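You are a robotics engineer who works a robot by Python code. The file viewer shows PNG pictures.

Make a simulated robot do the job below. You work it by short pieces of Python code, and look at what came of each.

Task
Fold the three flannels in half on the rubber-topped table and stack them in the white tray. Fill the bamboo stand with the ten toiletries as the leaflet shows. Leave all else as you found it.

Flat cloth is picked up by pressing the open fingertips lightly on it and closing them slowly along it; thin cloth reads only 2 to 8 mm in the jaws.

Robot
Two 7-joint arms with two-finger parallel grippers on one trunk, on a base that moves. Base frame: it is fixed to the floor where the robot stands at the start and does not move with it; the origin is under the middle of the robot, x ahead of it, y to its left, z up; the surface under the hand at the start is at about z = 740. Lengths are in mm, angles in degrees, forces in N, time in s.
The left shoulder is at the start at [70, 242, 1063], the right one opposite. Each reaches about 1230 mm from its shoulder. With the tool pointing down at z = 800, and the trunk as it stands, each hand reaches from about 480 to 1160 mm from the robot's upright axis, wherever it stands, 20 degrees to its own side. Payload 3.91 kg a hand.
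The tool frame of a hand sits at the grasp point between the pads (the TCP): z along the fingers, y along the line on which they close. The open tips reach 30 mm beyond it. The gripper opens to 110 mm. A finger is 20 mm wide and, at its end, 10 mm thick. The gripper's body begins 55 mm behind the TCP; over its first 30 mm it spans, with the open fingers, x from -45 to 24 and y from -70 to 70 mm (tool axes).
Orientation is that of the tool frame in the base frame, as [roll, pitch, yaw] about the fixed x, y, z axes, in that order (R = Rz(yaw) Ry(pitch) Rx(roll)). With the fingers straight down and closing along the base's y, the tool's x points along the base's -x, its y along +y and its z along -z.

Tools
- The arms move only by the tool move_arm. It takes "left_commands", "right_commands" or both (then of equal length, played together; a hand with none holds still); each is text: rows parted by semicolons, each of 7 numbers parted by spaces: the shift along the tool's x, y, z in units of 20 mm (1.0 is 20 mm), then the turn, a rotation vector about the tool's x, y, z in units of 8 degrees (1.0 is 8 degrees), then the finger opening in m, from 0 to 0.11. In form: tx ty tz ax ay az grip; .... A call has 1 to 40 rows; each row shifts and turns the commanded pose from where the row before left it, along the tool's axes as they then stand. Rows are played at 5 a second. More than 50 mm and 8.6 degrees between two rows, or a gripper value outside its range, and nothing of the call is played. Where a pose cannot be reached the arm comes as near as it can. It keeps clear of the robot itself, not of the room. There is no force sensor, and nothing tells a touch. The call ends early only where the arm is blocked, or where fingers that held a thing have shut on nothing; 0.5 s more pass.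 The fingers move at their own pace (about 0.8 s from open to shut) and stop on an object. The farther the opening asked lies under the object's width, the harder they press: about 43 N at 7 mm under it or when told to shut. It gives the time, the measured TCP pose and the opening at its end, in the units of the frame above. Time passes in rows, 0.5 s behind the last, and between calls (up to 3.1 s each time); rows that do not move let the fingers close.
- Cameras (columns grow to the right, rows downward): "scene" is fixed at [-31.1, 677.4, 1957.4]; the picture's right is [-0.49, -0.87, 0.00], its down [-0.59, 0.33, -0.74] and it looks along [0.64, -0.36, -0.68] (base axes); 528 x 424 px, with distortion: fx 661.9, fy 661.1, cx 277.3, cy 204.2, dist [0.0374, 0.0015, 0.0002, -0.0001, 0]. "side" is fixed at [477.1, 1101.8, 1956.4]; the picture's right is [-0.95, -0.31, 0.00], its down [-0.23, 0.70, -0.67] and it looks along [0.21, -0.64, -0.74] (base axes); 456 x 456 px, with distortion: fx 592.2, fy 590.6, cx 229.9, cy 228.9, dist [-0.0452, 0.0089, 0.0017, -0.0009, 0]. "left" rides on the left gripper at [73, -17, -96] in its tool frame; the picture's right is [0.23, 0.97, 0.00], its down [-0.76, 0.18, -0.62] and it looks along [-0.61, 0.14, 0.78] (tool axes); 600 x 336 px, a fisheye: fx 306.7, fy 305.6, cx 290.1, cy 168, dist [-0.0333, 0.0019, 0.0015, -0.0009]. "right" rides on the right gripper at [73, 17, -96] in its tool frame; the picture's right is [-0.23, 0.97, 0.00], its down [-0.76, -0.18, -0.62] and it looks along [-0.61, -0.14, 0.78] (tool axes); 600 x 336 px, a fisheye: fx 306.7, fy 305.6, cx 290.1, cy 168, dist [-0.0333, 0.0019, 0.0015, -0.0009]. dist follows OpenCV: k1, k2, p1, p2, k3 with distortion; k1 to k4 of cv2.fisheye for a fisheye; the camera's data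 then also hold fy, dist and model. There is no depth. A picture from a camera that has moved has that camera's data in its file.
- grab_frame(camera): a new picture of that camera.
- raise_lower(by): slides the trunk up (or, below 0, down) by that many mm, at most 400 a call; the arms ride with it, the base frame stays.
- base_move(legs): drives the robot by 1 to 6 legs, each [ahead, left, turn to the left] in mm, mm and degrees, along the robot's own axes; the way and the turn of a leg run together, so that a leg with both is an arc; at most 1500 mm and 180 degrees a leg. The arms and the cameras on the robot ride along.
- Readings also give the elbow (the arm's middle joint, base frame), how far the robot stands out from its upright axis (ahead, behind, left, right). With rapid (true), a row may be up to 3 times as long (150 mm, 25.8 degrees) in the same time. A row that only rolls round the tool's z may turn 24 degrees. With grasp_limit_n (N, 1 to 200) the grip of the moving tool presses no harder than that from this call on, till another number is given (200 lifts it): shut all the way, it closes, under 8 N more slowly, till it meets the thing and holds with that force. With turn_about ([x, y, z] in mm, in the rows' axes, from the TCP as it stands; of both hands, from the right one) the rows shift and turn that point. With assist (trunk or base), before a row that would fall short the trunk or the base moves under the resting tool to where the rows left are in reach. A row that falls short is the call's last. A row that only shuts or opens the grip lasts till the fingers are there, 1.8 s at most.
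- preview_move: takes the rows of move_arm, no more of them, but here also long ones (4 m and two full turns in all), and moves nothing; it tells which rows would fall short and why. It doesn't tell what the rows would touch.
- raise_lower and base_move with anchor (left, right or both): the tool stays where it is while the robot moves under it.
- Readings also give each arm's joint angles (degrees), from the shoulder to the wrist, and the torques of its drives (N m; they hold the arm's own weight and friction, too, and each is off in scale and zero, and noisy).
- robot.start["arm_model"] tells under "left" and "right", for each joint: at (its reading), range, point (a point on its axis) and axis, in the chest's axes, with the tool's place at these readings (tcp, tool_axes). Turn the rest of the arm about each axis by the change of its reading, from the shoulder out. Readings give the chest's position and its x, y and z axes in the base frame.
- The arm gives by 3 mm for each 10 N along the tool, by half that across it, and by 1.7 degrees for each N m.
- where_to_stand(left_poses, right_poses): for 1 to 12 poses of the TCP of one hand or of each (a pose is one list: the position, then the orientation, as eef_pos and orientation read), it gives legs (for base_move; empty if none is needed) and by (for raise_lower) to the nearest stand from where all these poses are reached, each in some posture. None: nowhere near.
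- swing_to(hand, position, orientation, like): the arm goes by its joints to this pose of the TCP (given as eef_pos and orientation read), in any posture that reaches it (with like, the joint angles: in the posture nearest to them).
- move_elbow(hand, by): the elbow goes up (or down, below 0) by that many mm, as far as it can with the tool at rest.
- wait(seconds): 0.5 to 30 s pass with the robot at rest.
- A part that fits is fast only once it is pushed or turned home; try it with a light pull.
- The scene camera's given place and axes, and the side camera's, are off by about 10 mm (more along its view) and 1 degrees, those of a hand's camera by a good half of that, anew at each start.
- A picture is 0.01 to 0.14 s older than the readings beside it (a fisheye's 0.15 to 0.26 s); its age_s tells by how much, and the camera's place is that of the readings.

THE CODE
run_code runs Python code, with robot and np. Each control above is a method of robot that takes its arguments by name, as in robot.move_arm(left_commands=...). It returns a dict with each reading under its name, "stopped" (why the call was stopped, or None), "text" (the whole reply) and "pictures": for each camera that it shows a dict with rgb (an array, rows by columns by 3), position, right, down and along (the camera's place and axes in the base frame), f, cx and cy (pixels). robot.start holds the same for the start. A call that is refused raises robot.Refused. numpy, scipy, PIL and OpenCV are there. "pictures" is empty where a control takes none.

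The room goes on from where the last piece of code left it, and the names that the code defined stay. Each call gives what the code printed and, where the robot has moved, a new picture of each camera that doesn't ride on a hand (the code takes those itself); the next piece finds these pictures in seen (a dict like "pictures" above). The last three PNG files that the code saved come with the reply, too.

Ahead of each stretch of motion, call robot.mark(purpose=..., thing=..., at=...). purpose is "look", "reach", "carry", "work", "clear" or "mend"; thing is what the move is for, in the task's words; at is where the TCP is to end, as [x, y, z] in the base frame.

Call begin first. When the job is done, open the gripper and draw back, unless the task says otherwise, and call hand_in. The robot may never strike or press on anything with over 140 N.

Request:
begin()

```text
The code runs in /workdir/runs/start0.
time: 0.0
left_eef_pos: [589.4, 532.0, 952.7]
left_orientation: [-180.0, -0.1, -180.0]
left_finger_gap: 110.0
left_joint angles: [91.8, 85.0, -81.8, 119.1, 94.7, -98.4, 34.5]
left_joint torques: [20.98, -0.69, 18.83, -2.97, -0.01, -0.06, 0.01]
left_elbow: [154.0, 778.0, 1071.0]
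right_eef_pos: [639.8, -46.2, 1014.9]
right_orientation: [-179.9, -0.1, 179.9]
right_finger_gap: 110.0
right_joint angles: [98.8, 36.2, -83.1, 116.6, 101.4, -97.4, 81.6]
right_joint torques: [44.96, -2.42, 17.49, -6.87, 0.25, -0.07, -0.51]
right_elbow: [522.0, -533.0, 1137.0]
trunk travel left (down, up): [-508.0, 432.0]
robot x, y, heading: [0.4, -0.6, 0.2]
stands out: [690.0, 270.0, 860.0, 610.0]
chest position: [8.3, 3.0, 1062.5]
chest axes: [[1.0, -0.0002, -0.0078], [0.0001, 1.0, -0.0028], [0.0078, 0.0028, 1.0]]
at 0 s; pictures: scene, side
```

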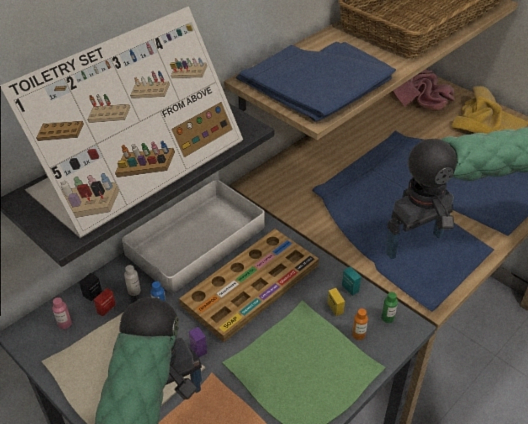

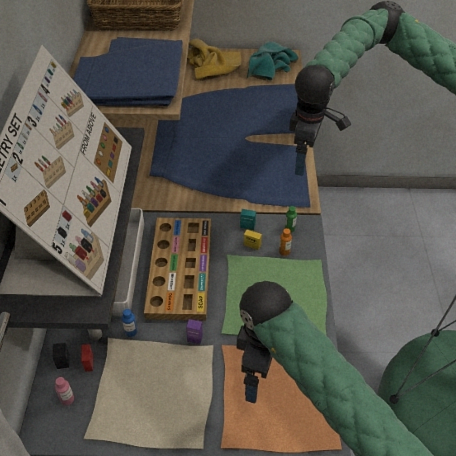

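```python
from PIL import Image
import cv2, os
print(robot.start.keys())
print(robot.start["arm_model"])
S=robot.start['pictures']
print({k:(v if k!='rgb' else v.shape) for k,v in S['scene'].items()})
def up(rgb,name,s=3,box=None):
    im=Image.fromarray(np.asarray(rgb).astype(np.uint8))
    if box: im=im.crop(box)
    im=im.resize((int(im.width*s),int(im.height*s)),Image.LANCZOS); im.save(name)
up(S['scene']['rgb'],'scene.png',3)
up(S['side']['rgb'],'side.png',3)
L=robot.grab_frame(camera='left'); R=robot.grab_frame(camera='right')
print(L.keys())
L=L['pictures']['left'];R=R['pictures']['right']
print({k:(v if k!='rgb' else v.shape) for k,v in L.items()})
up(np.vstack([L['rgb'],R['rgb']]),'hands.png',2)
print(os.getcwd())
```

```text
dict_keys(['stopped', 'text', 'time', 'left_eef_pos', 'left_orientation', 'left_finger_gap', 'left_joint angles', 'left_joint torques', 'left_elbow', 'right_eef_pos', 'right_orientation', 'right_finger_gap', 'right_joint angles', 'right_joint torques', 'right_elbow', 'trunk travel left (down, up)', 'robot x, y, heading', 'stands out', 'chest position', 'chest axes', 'pictures', 'arm_model'])
{'left': {'at': [91.82, 85.0, -81.8, 119.15, 94.73, -98.43, 34.48], 'range': [[-66.0, 170.0], [-23.0, 147.0], [-147.0, 147.0], [2.0, 144.0], [-164.0, 164.0], [-115.0, 115.0], [-172.0, 172.0]], 'point': [[61.6, 152.8, 1.7], [61.6, 239.5, 1.9], [75.8, 401.1, 2.9], [145.1, 775.0, 12.0], [295.6, 716.1, 40.3], [571.6, 525.6, 93.0], [572.4, 525.9, 38.0]], 'axis': [[0.0, -1.0, -0.0028], [-0.0396, -0.0028, 0.9992], [-0.0871, -0.9962, -0.0063], [0.1811, -0.0096, -0.9834], [-0.8131, 0.5611, -0.1552], [-0.5663, -0.8241, -0.0124], [-0.0143, -0.0052, 0.9999]], 'slides': [False, False, False, False, False, False, False], 'tcp': [574.3, 526.6, -97.0], 'tool_axes': [[-0.9999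, 0.0004, -0.0143], [0.0003, 1.0, 0.0052], [0.0143, 0.0052, -0.9999]]}, 'right': {'at': [98.76, 36.24, -83.09, 116.58, 101.43, -97.4, 81.57], 'range': [[-66.0, 170.0], [-23.0, 147.0], [-147.0, 147.0], [2.0, 144.0], [-164.0, 164.0], [-115.0, 115.0], [-172.0, 172.0]], 'point': [[61.7, -158.9, 0.8], [61.7, -245.5, 0.5], [190.8, -341.5, 21.2], [513.0, -535.7, 77.4], [571.9, -385.5, 106.8], [621.0, -52.8, 152.7], [621.8, -52.5, 97.7]], 'axis': [[0.0, -1.0, -0.0028], [0.16, 0.0028, -0.9871], [0.7962, -0.5915, 0.1274], [-0.229, -0.0998, 0.9683], [0.1447, 0.9802, 0.1352], [0.9889, -0.1479, 0.014], [0.0148, 0.0044, -0.9999]], 'slides': [False, False, False, False, False, False, False], 'tcp': [623.8, -51.9, -37.3], 'tool_axes': [[-0.9999, 0.0012, -0.0148], [0.0012, 1.0, 0.0045], [0.0148, 0.0044, -0.9999]]}}
{'position': array([ -31.1,  677.4, 1957.4]), 'right': array([-0.4901, -0.8717,  0.    ]), 'down': array([-0.5908,  0.3322, -0.7352]), 'along': array([ 0.6409, -0.3603, -0.6778]), 'f': 661.9, 'cx': 277.3, 'cy': 204.2, 'fy': 661.1, 'dist': array([ 0.0374,  0.0015,  0.0002, -0.0001,  0.    ]), 'model': 'radial', 'age_s': 0.099, 'rgb': (424, 528, 3)}
dict_keys(['stopped', 'text', 'taken', 'pictures'])
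{'position': array([ 516.4,  515.5, 1047.6]), 'right': array([-0.2266,  0.974 , -0.0015]), 'down': array([0.7623, 0.1783, 0.6221]), 'along': array([ 0.6063,  0.1399, -0.7829]), 'f': 306.7, 'cx': 290.1, 'cy': 168.0, 'fy': 305.6, 'dist': array([-0.0333,  0.0019,  0.0015, -0.0009]), 'model': 'fisheye', 'age_s': 0.189, 'rgb': (336, 600, 3)}
/workdir/runs/start0
at 0 s; pictures: scene.png, side.png, hands.png
```

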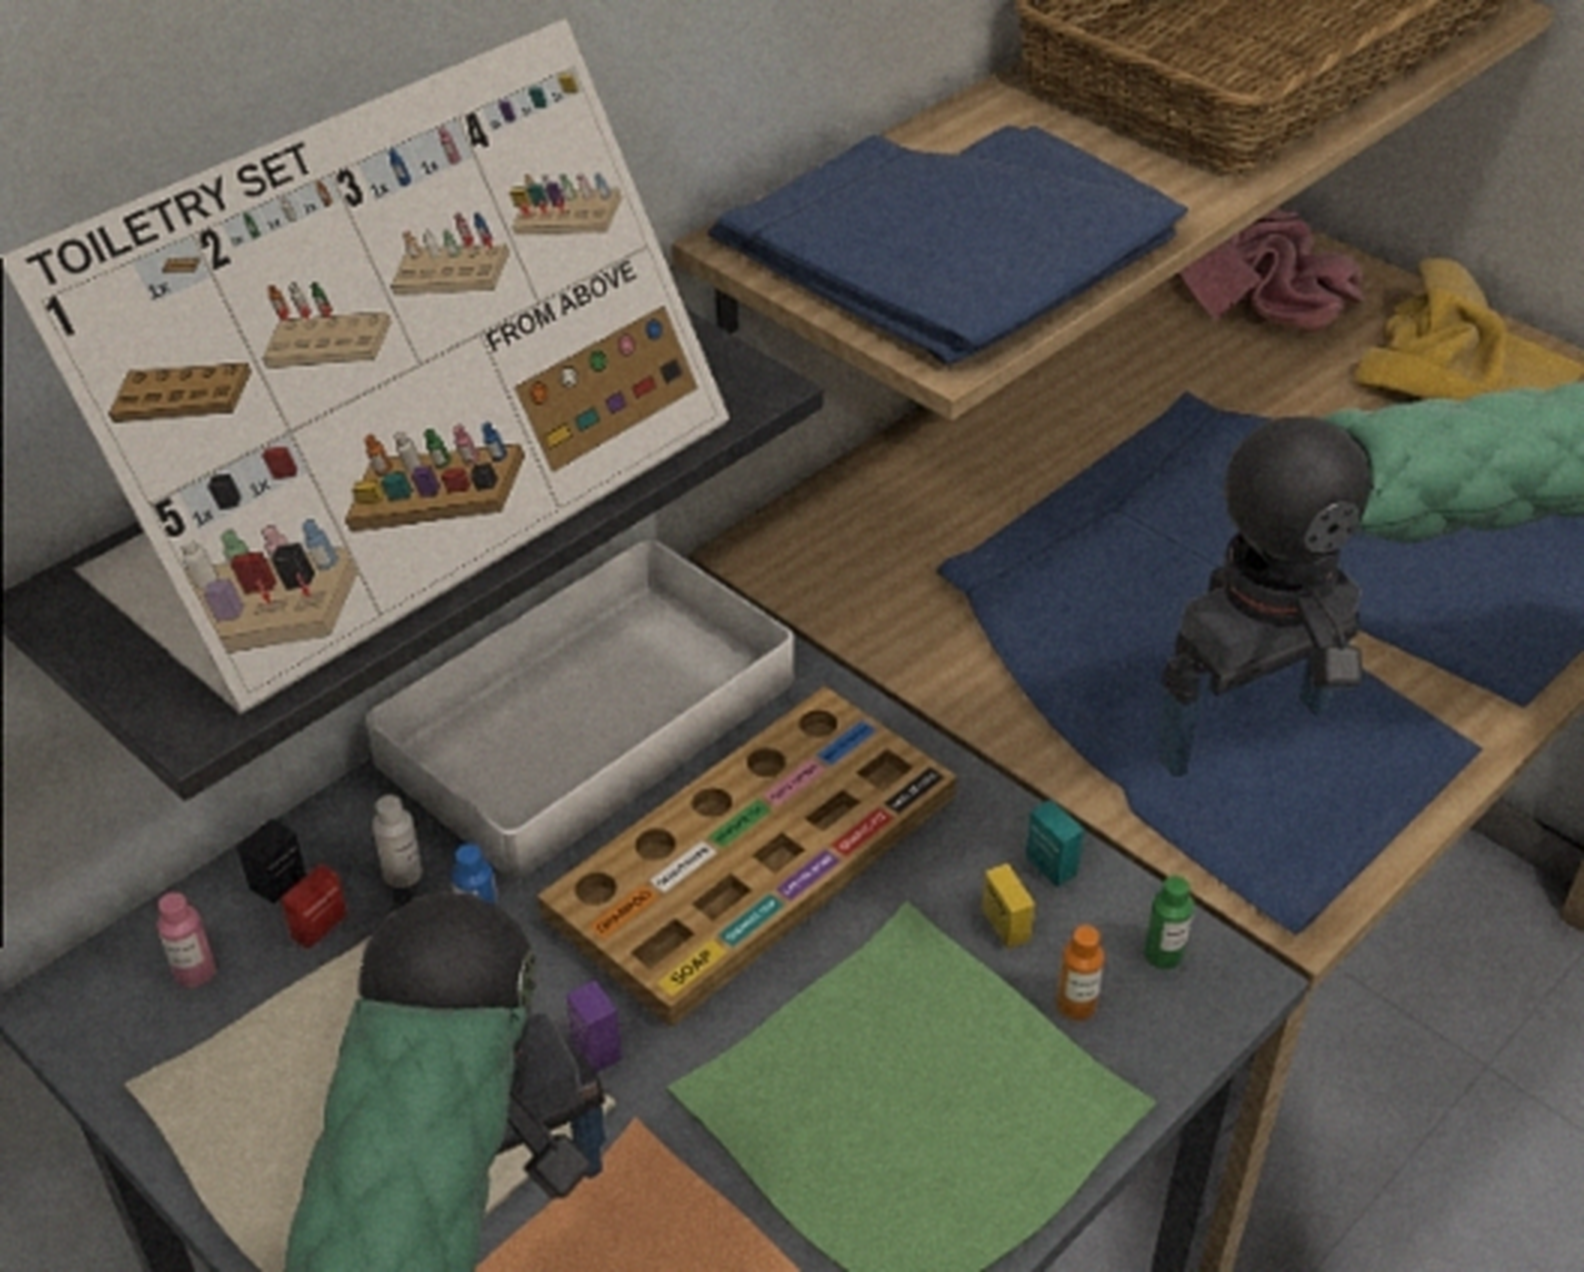

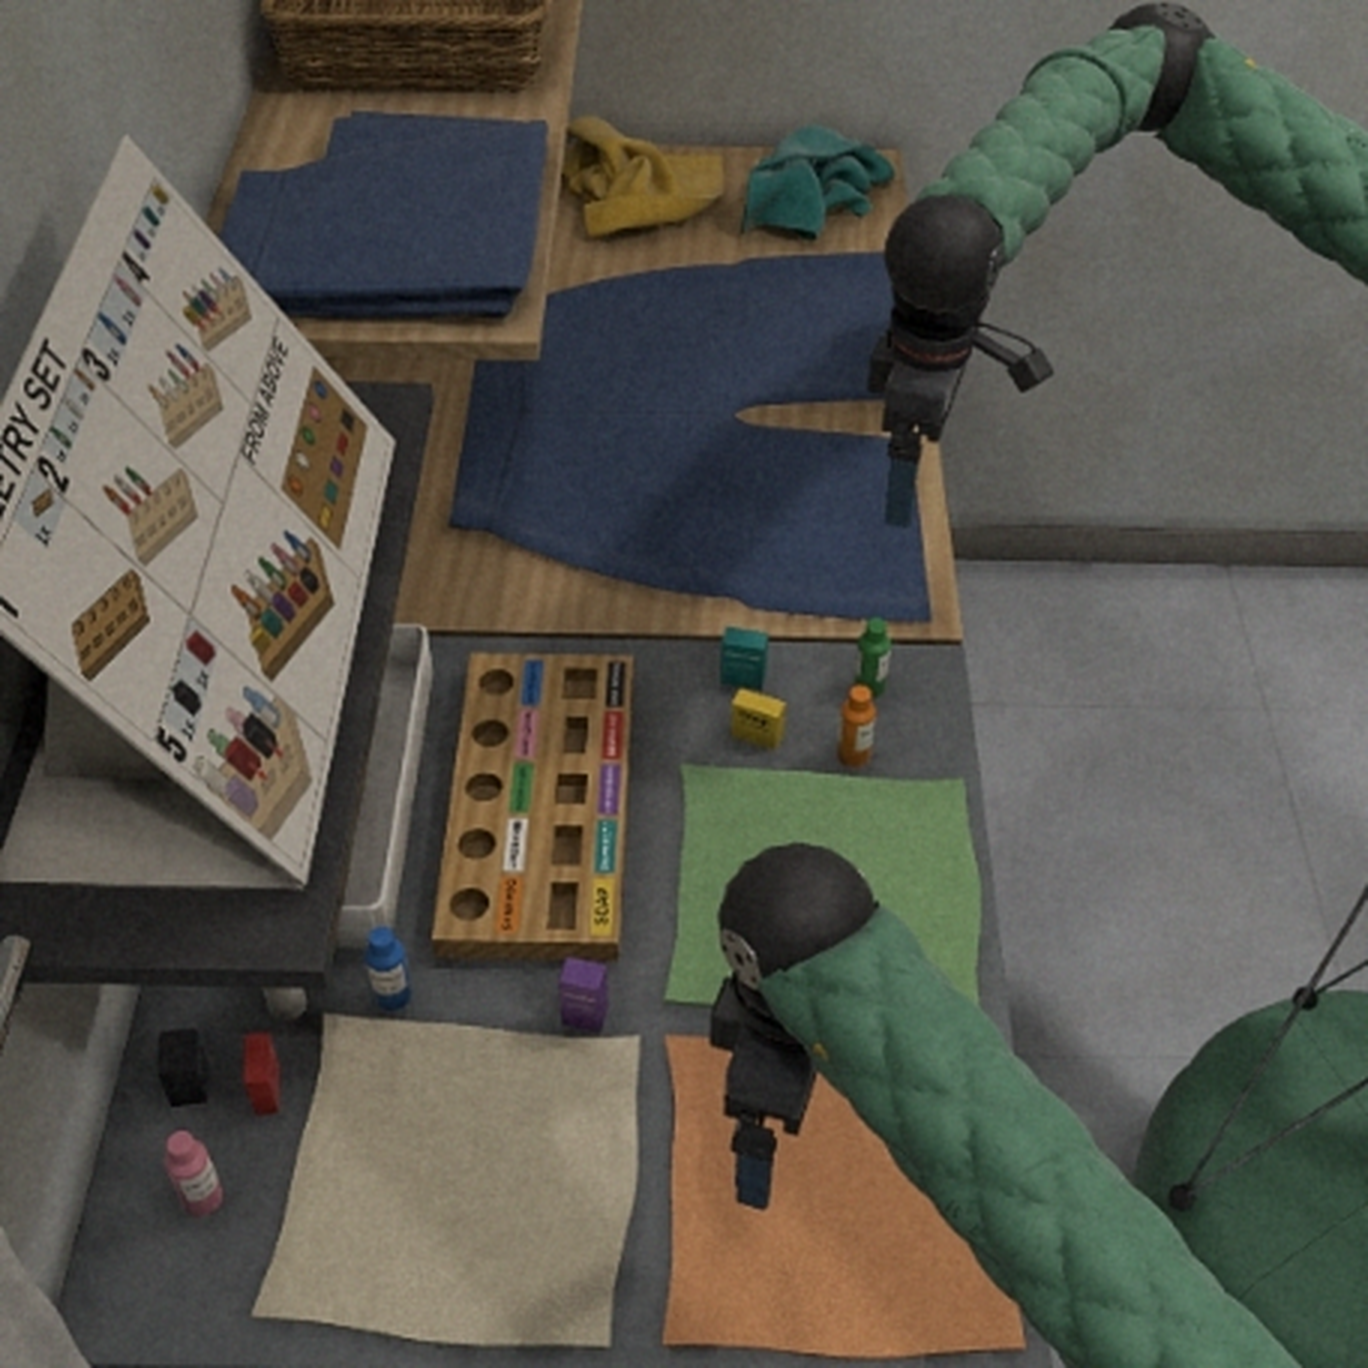

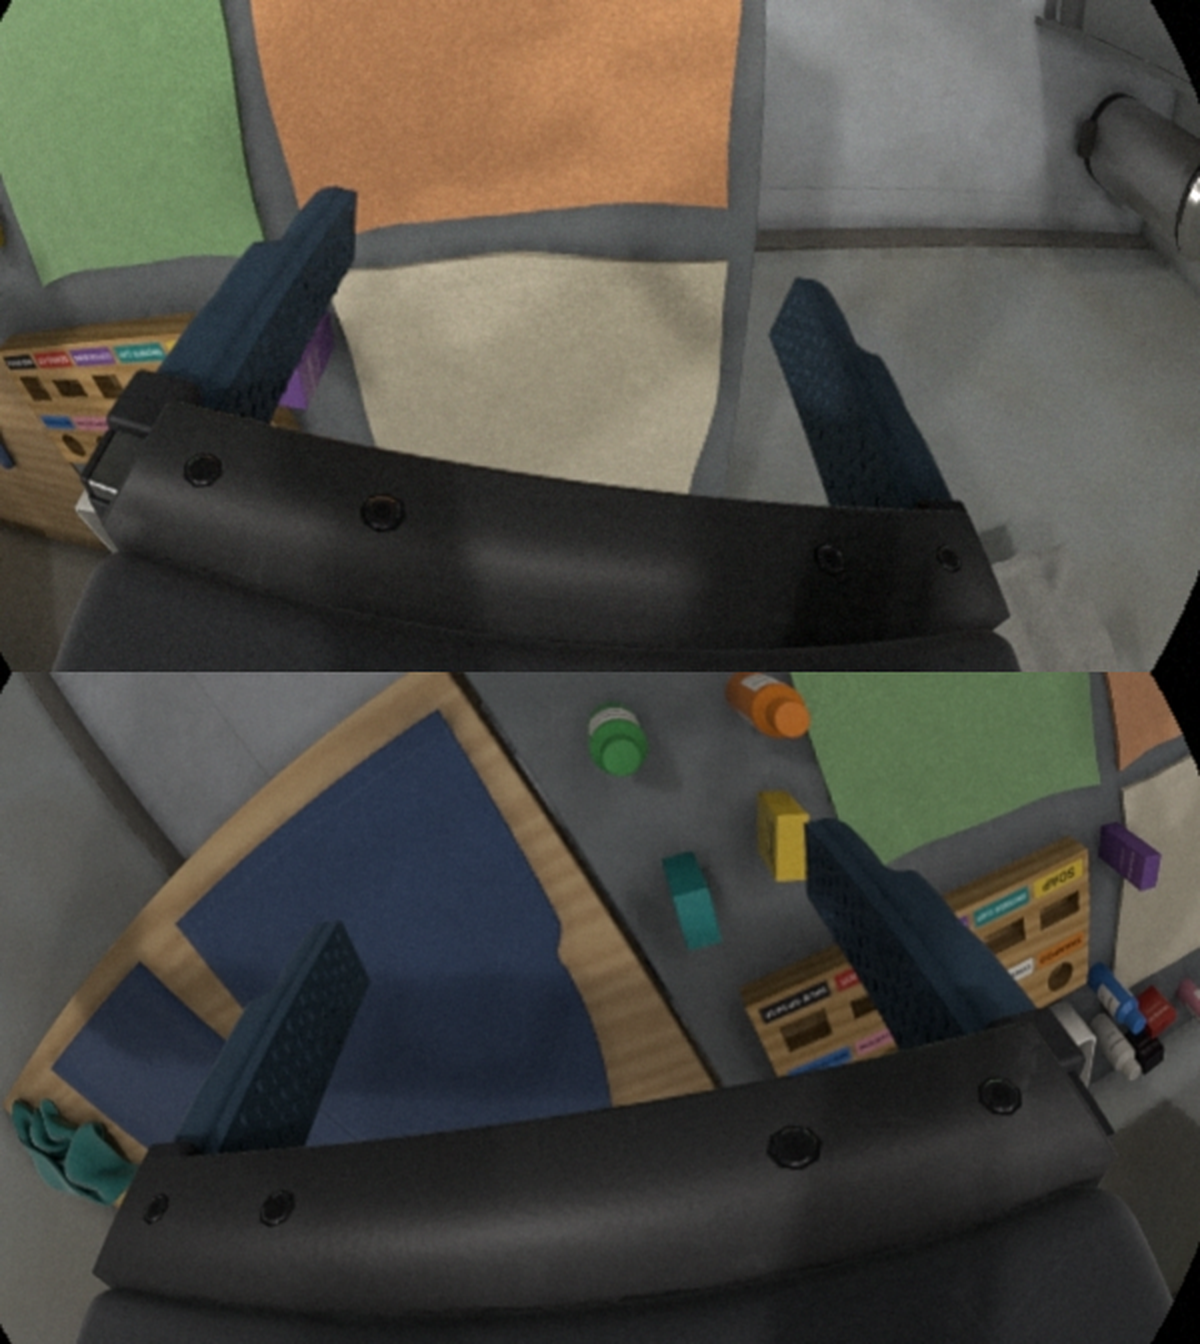

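```python
def grab(cam,n=1):
    P=None;acc=0
    for i in range(n):
        P=robot.grab_frame(camera=cam)['pictures'][cam]
        acc=acc+P['rgb'].astype(np.float32)
    P=dict(P);P['rgb']=(acc/n)
    return P
def camR(P): return np.array([P['right'],P['down'],P['along']],float)
def proj(P,X):
    X=np.asarray(X,float); sh=X.shape[:-1]
    c=(X.reshape(-1,3)-P['position'])@camR(P).T
    d=P['dist']
    if P['model']=='fisheye':
        r=np.hypot(c[:,0],c[:,1])+1e-9; th=np.arctan2(r,c[:,2])
        td=th*(1+d[0]*th**2+d[1]*th**4+d[2]*th**6+d[3]*th**8)
        x=c[:,0]/r*td;y=c[:,1]/r*td
    else:
        a=c[:,0]/c[:,2];b=c[:,1]/c[:,2];r2=a*a+b*b
        k=1+d[0]*r2+d[1]*r2**2+d[4]*r2**3
        x=a*k+2*d[2]*a*b+d[3]*(r2+2*a*a); y=b*k+d[2]*(r2+2*b*b)+2*d[3]*a*b
    return np.stack([P['f']*x+P['cx'],P['fy']*y+P['cy']],-1).reshape(sh+(2,))
def ray(P,uv):
    uv=np.asarray(uv,float).reshape(-1,1,2)
    K=np.array([[P['f'],0,P['cx']],[0,P['fy'],P['cy']],[0,0,1]])
    if P['model']=='fisheye':
        x=(uv[:,0,0]-P['cx'])/P['f'];y=(uv[:,0,1]-P['cy'])/P['fy'];td=np.hypot(x,y)+1e-12;d=P['dist'];th=td.copy()
        for _ in range(20): th=td/(1+d[0]*th**2+d[1]*th**4+d[2]*th**6+d[3]*th**8)
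        c=np.stack([x/td*np.sin(th),y/td*np.sin(th),np.cos(th)],-1)
    else:
        n=cv2.undistortPoints(uv,K,np.array(P['dist'],float)).reshape(-1,2)
        c=np.c_[n,np.ones(len(n))];c/=np.linalg.norm(c,axis=1)[:,None]
    return c@np.linalg.inv(camR(P)).T
def onz(P,uv,z):
    r=ray(P,uv);t=(z-P['position'][2])/r[:,2]
    return np.squeeze(P['position']+r*t[:,None])
def tri(*obs):
    A=np.zeros((3,3));b=np.zeros(3);rs=[]
    for P,uv in obs:
        r=ray(P,uv)[0];r/=np.linalg.norm(r);M=np.eye(3)-np.outer(r,r);A+=M;b+=M@P['position'];rs.append((M,P['position']))
    X=np.linalg.solve(A,b)
    return X,[float(np.linalg.norm(M@(X-p))) for M,p in rs]
def ortho(P,z,x0,x1,y0,y1,s=1.5,grid=50,name=None,gain=1.3):
    # image up=+x, left=+y
    xs=x1-np.arange(int((x1-x0)*s))/s; ys=y1-np.arange(int((y1-y0)*s))/s
    Y,X=np.meshgrid(ys,xs); uv=proj(P,np.stack([X,Y,np.full_like(X,z)],-1)).astype(np.float32)
    im=cv2.remap(np.asarray(P['rgb'],np.float32),uv[...,0],uv[...,1],cv2.INTER_CUBIC)
    im=np.clip(im*gain,0,255).astype(np.uint8).copy()
    if grid:
        ov=im.copy()
        for x in range(int(np.ceil(x0/grid))*grid,int(x1),grid):
            r=int(round((x1-x)*s));cv2.line(ov,(0,r),(im.shape[1],r),(255,255,0),1)
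        for y in range(int(np.ceil(y0/grid))*grid,int(y1),grid):
            c=int(round((y1-y)*s));cv2.line(ov,(c,0),(c,im.shape[0]),(255,255,0),1)
        im=cv2.addWeighted(ov,0.3,im,0.7,0)
        for x in range(int(np.ceil(x0/grid))*grid,int(x1),grid):
            cv2.putText(im,str(x),(2,int((x1-x)*s)-2),0,0.4,(255,255,255),1)
        for y in range(int(np.ceil(y0/grid))*grid,int(y1),grid):
            cv2.putText(im,str(y),(int((y1-y)*s)+2,12),0,0.4,(255,255,255),1)
    if name: Image.fromarray(im).save(name)
    return im
def up(rgb,name,s=3,box=None,gain=1.0):
    im=Image.fromarray(np.clip(np.asarray(rgb,np.float32)*gain,0,255).astype(np.uint8))
    if box: im=im.crop(box)
    im=im.resize((int(im.width*s),int(im.height*s)),Image.LANCZOS)
    if name: im.save(name)
    return np.asarray(im)
SC0=grab('scene',12);SD0=grab('side',12);L0=grab('left',6);R0=grab('right',6)
src=np.float32([[0,85],[188.5,6.5],[242.5,139],[80,237]]);dst=np.float32([[0,0],[1400,0],[1400,1000],[0,1000]])
H=cv2.getPerspectiveTransform(src,dst)
Image.fromarray(np.clip(cv2.warpPerspective(SC0['rgb'],H,(1400,1000),flags=cv2.INTER_CUBIC)*1.4,0,255).astype(np.uint8)).save('leaf.png')
ortho(SC0,740,350,1200,-150,750,name='o1.png');ortho(SD0,740,350,1200,-150,750,name='o2.png')
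```

```text
at 0 s; pictures: leaf.png, o1.png, o2.png
```

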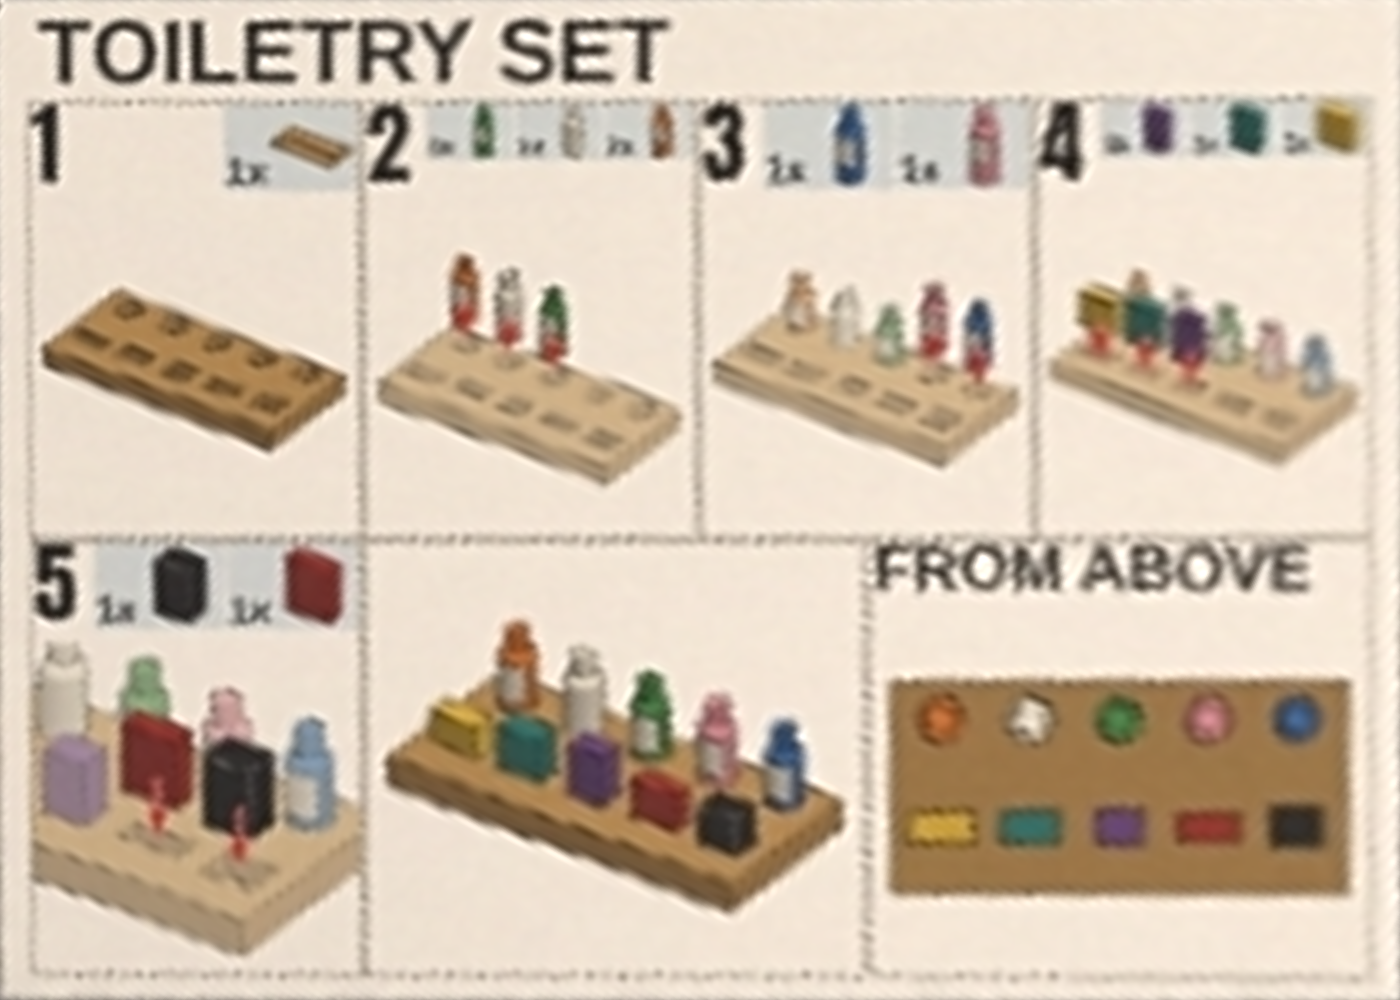

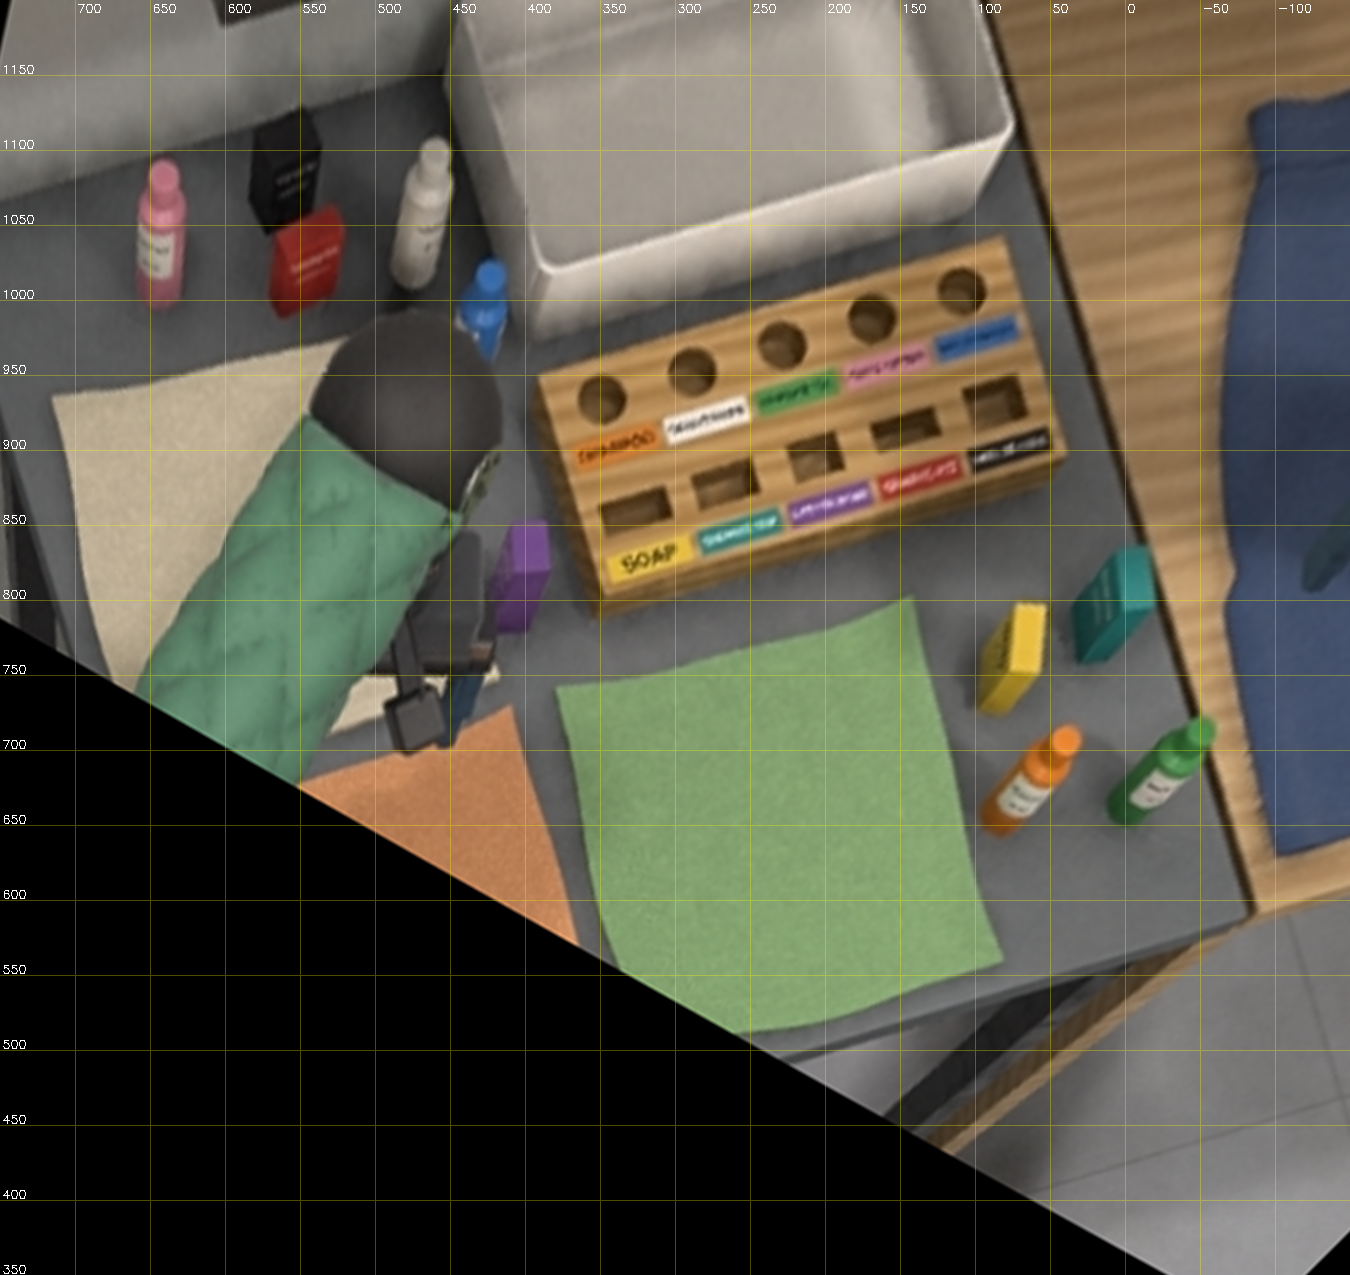

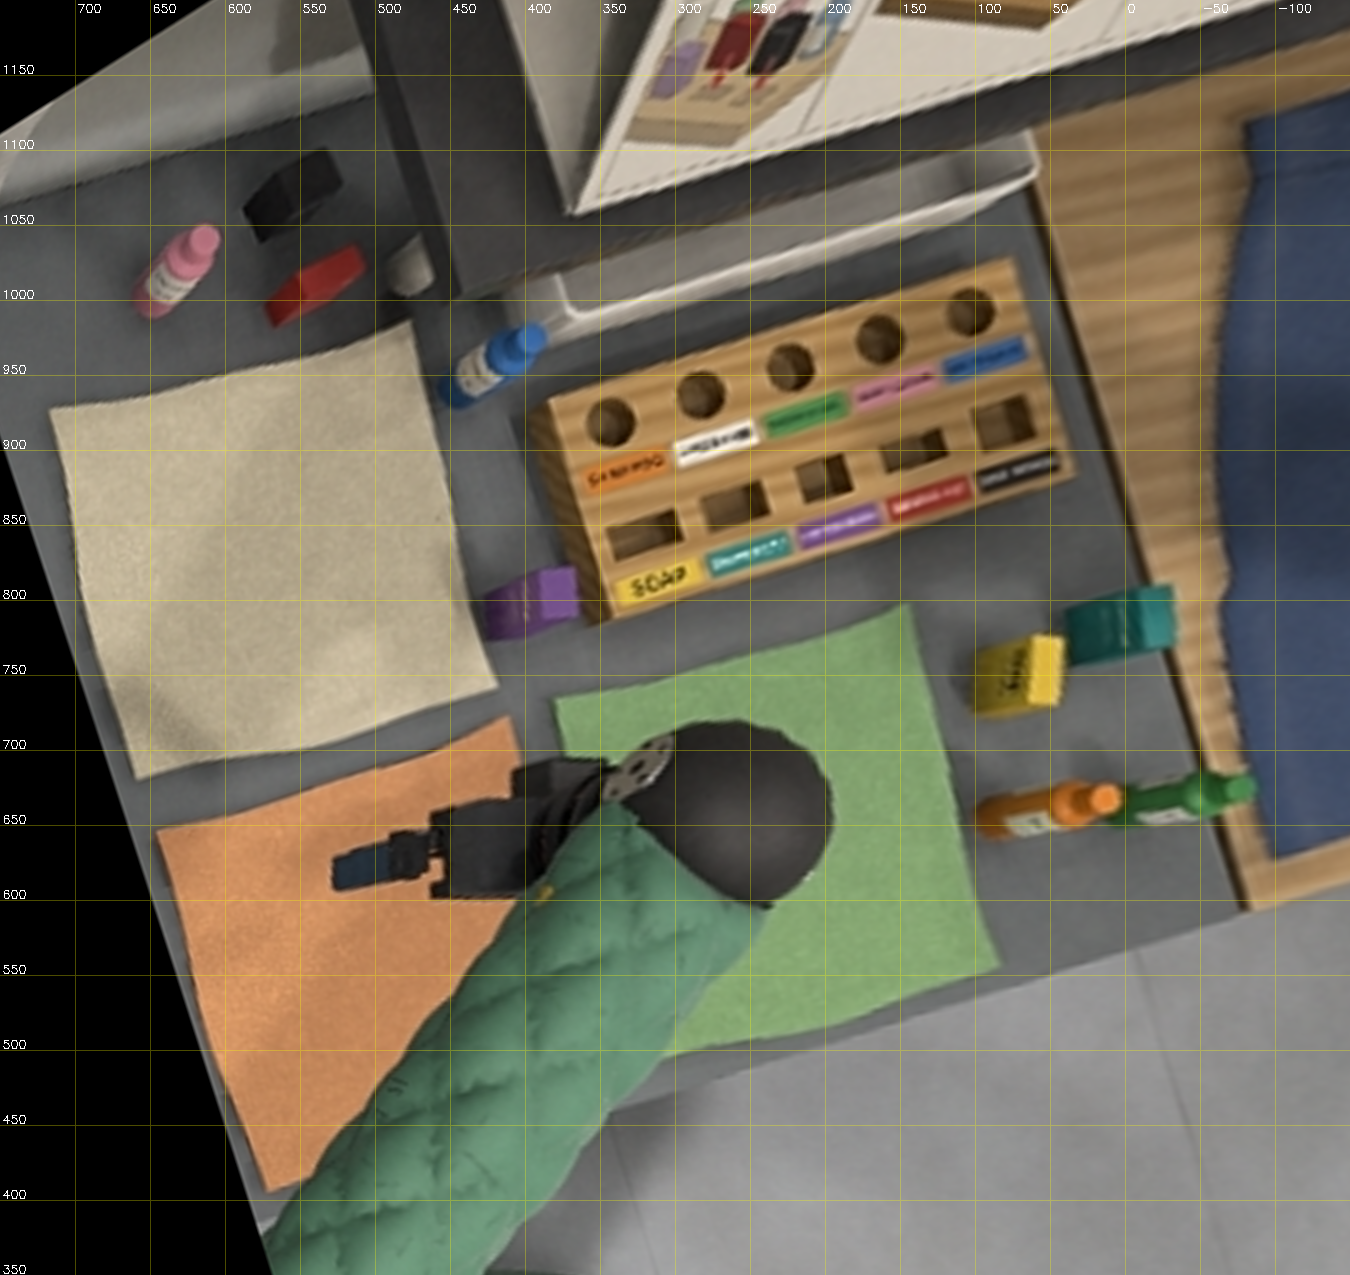

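```python
def zoom(P,box,s,name=None,gain=1.4,step=10,marks=None):
    x0,y0,x1,y1=box
    # pixel-centre exact zoom
    xs=x0+np.arange(int((x1-x0)*s))/s; ys=y0+np.arange(int((y1-y0)*s))/s
    X,Y=np.meshgrid(xs,ys)
    im=cv2.remap(np.asarray(P['rgb'],np.float32),X.astype(np.float32),Y.astype(np.float32),cv2.INTER_CUBIC)
    im=np.clip(im*gain,0,255).astype(np.uint8).copy()
    if step:
      for x in range(int(np.ceil(x0/step))*step,int(x1),step):
        c=int((x-x0)*s);cv2.line(im,(c,0),(c,6),(255,255,0),1)
        if x%(2*step)==0: cv2.putText(im,str(x),(c-10,18),0,0.4,(255,255,0),1)
      for y in range(int(np.ceil(y0/step))*step,int(y1),step):
        c=int((y-y0)*s);cv2.line(im,(0,c),(6,c),(255,255,0),1)
        if y%(2*step)==0: cv2.putText(im,str(y),(8,c+4),0,0.4,(255,255,0),1)
    if marks is not None:
        for m in np.asarray(marks).reshape(-1,2):
            cv2.drawMarker(im,(int(round((m[0]-x0)*s)),int(round((m[1]-y0)*s))),(255,0,255),cv2.MARKER_CROSS,9,1)
    if name: Image.fromarray(im).save(name)
    return im
zoom(SC0,(0,100,280,380),5,'z1.png');zoom(SD0,(0,120,280,400),5,'z2.png');zoom(SC0,(160,200,440,424),5,'z3.png')
```

```text
at 0 s; pictures: z1.png, z2.png, z3.png
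```

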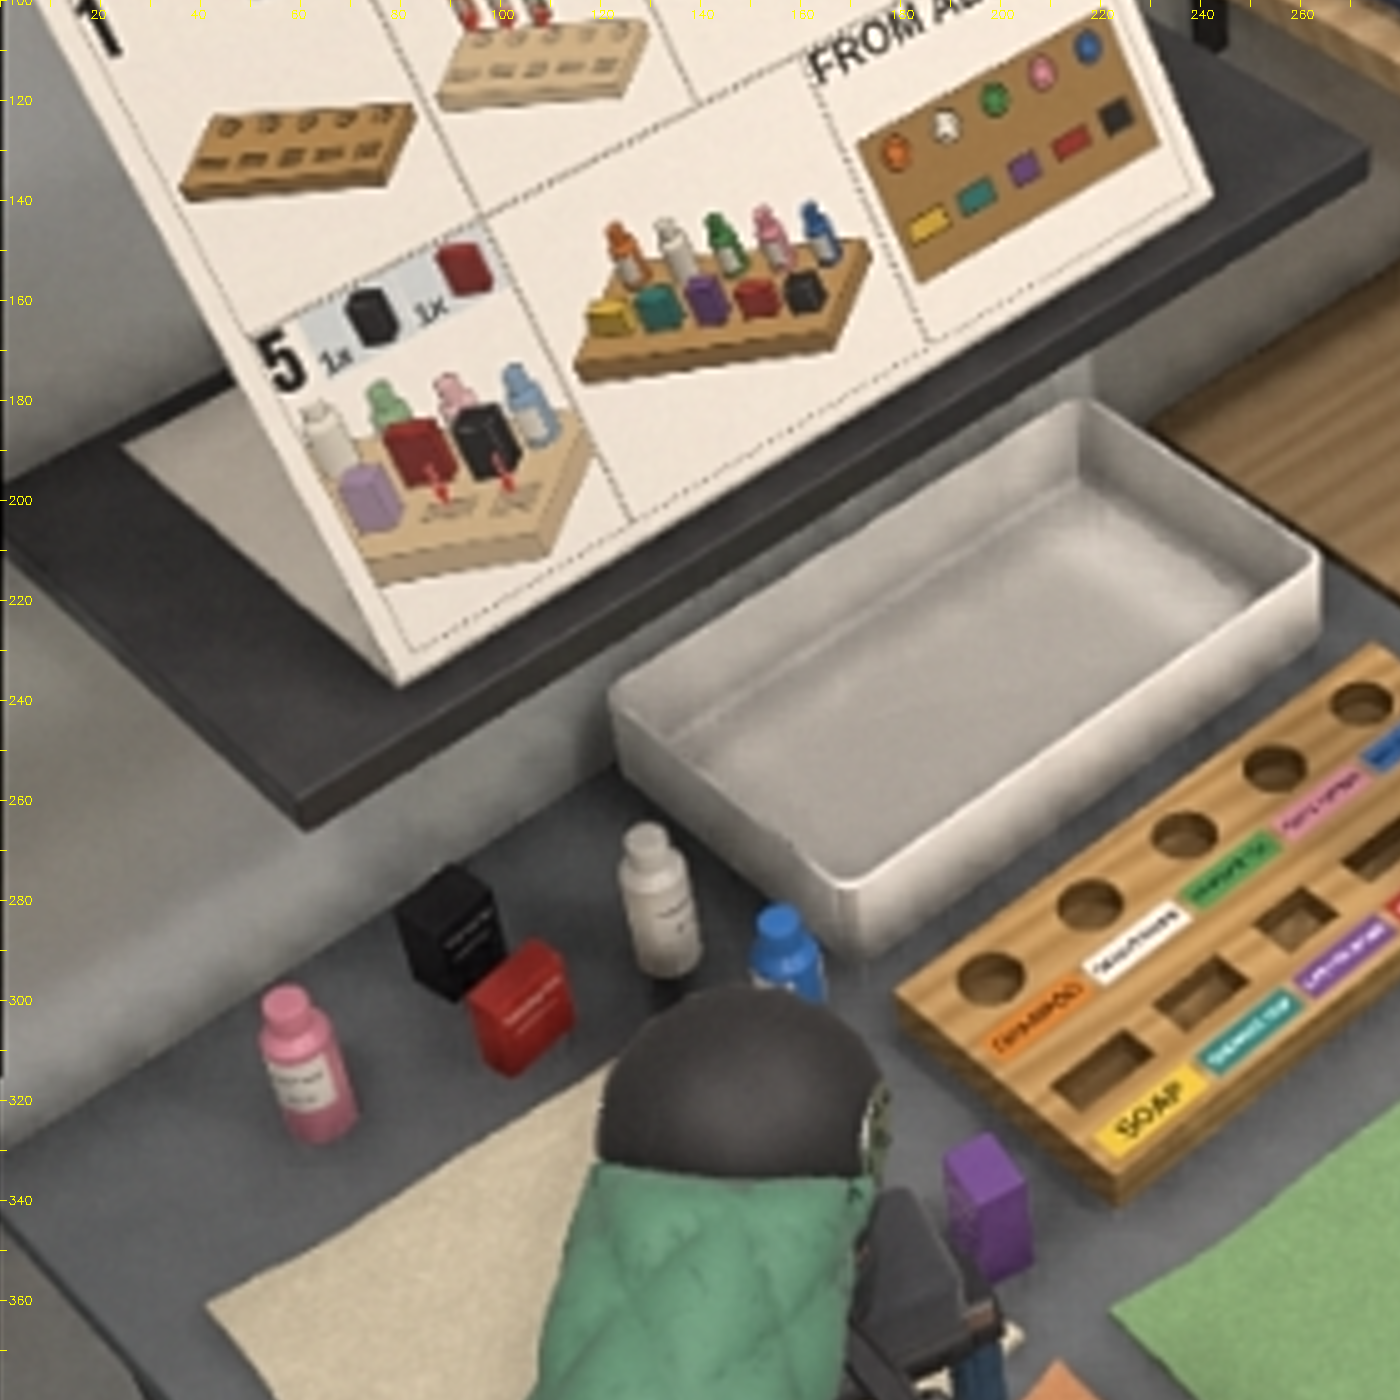

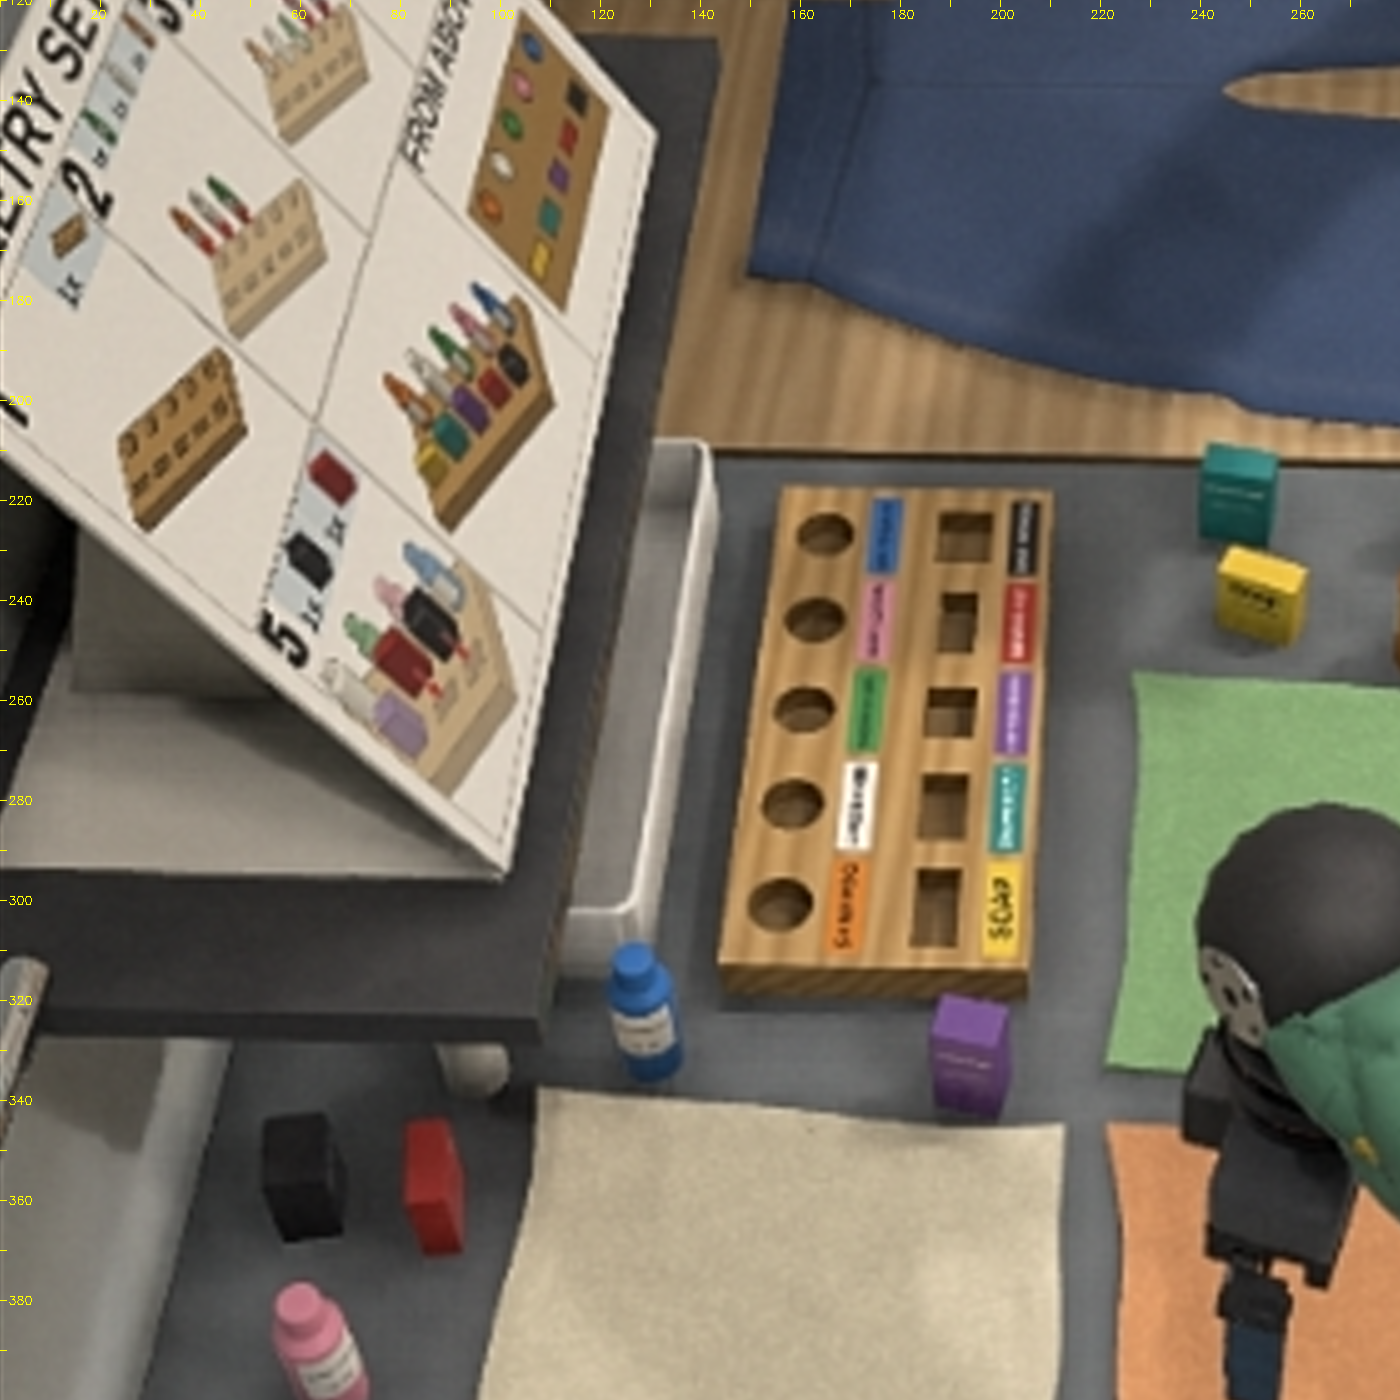

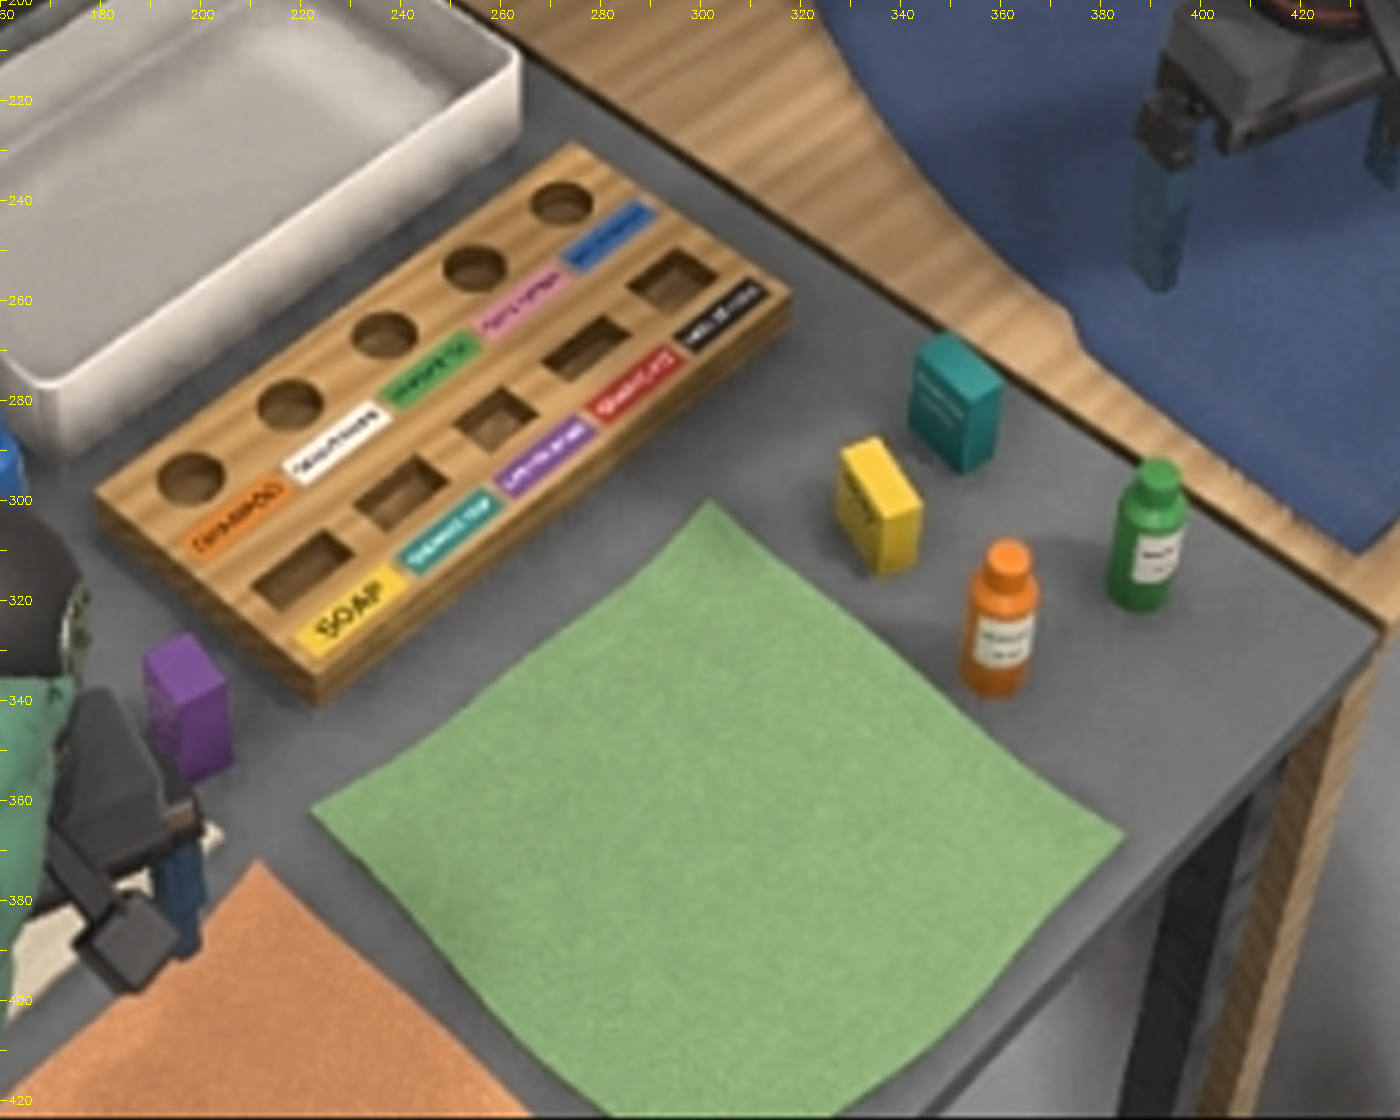

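```python
zoom(R0,(280,0,600,230),4.5,'z1.png',gain=1.6);zoom(L0,(0,0,400,280),3.5,'z2.png');zoom(SD0,(60,180,360,456),4.5,'z3.png')
```

```text
at 0 s; pictures: z1.png, z2.png, z3.png
```

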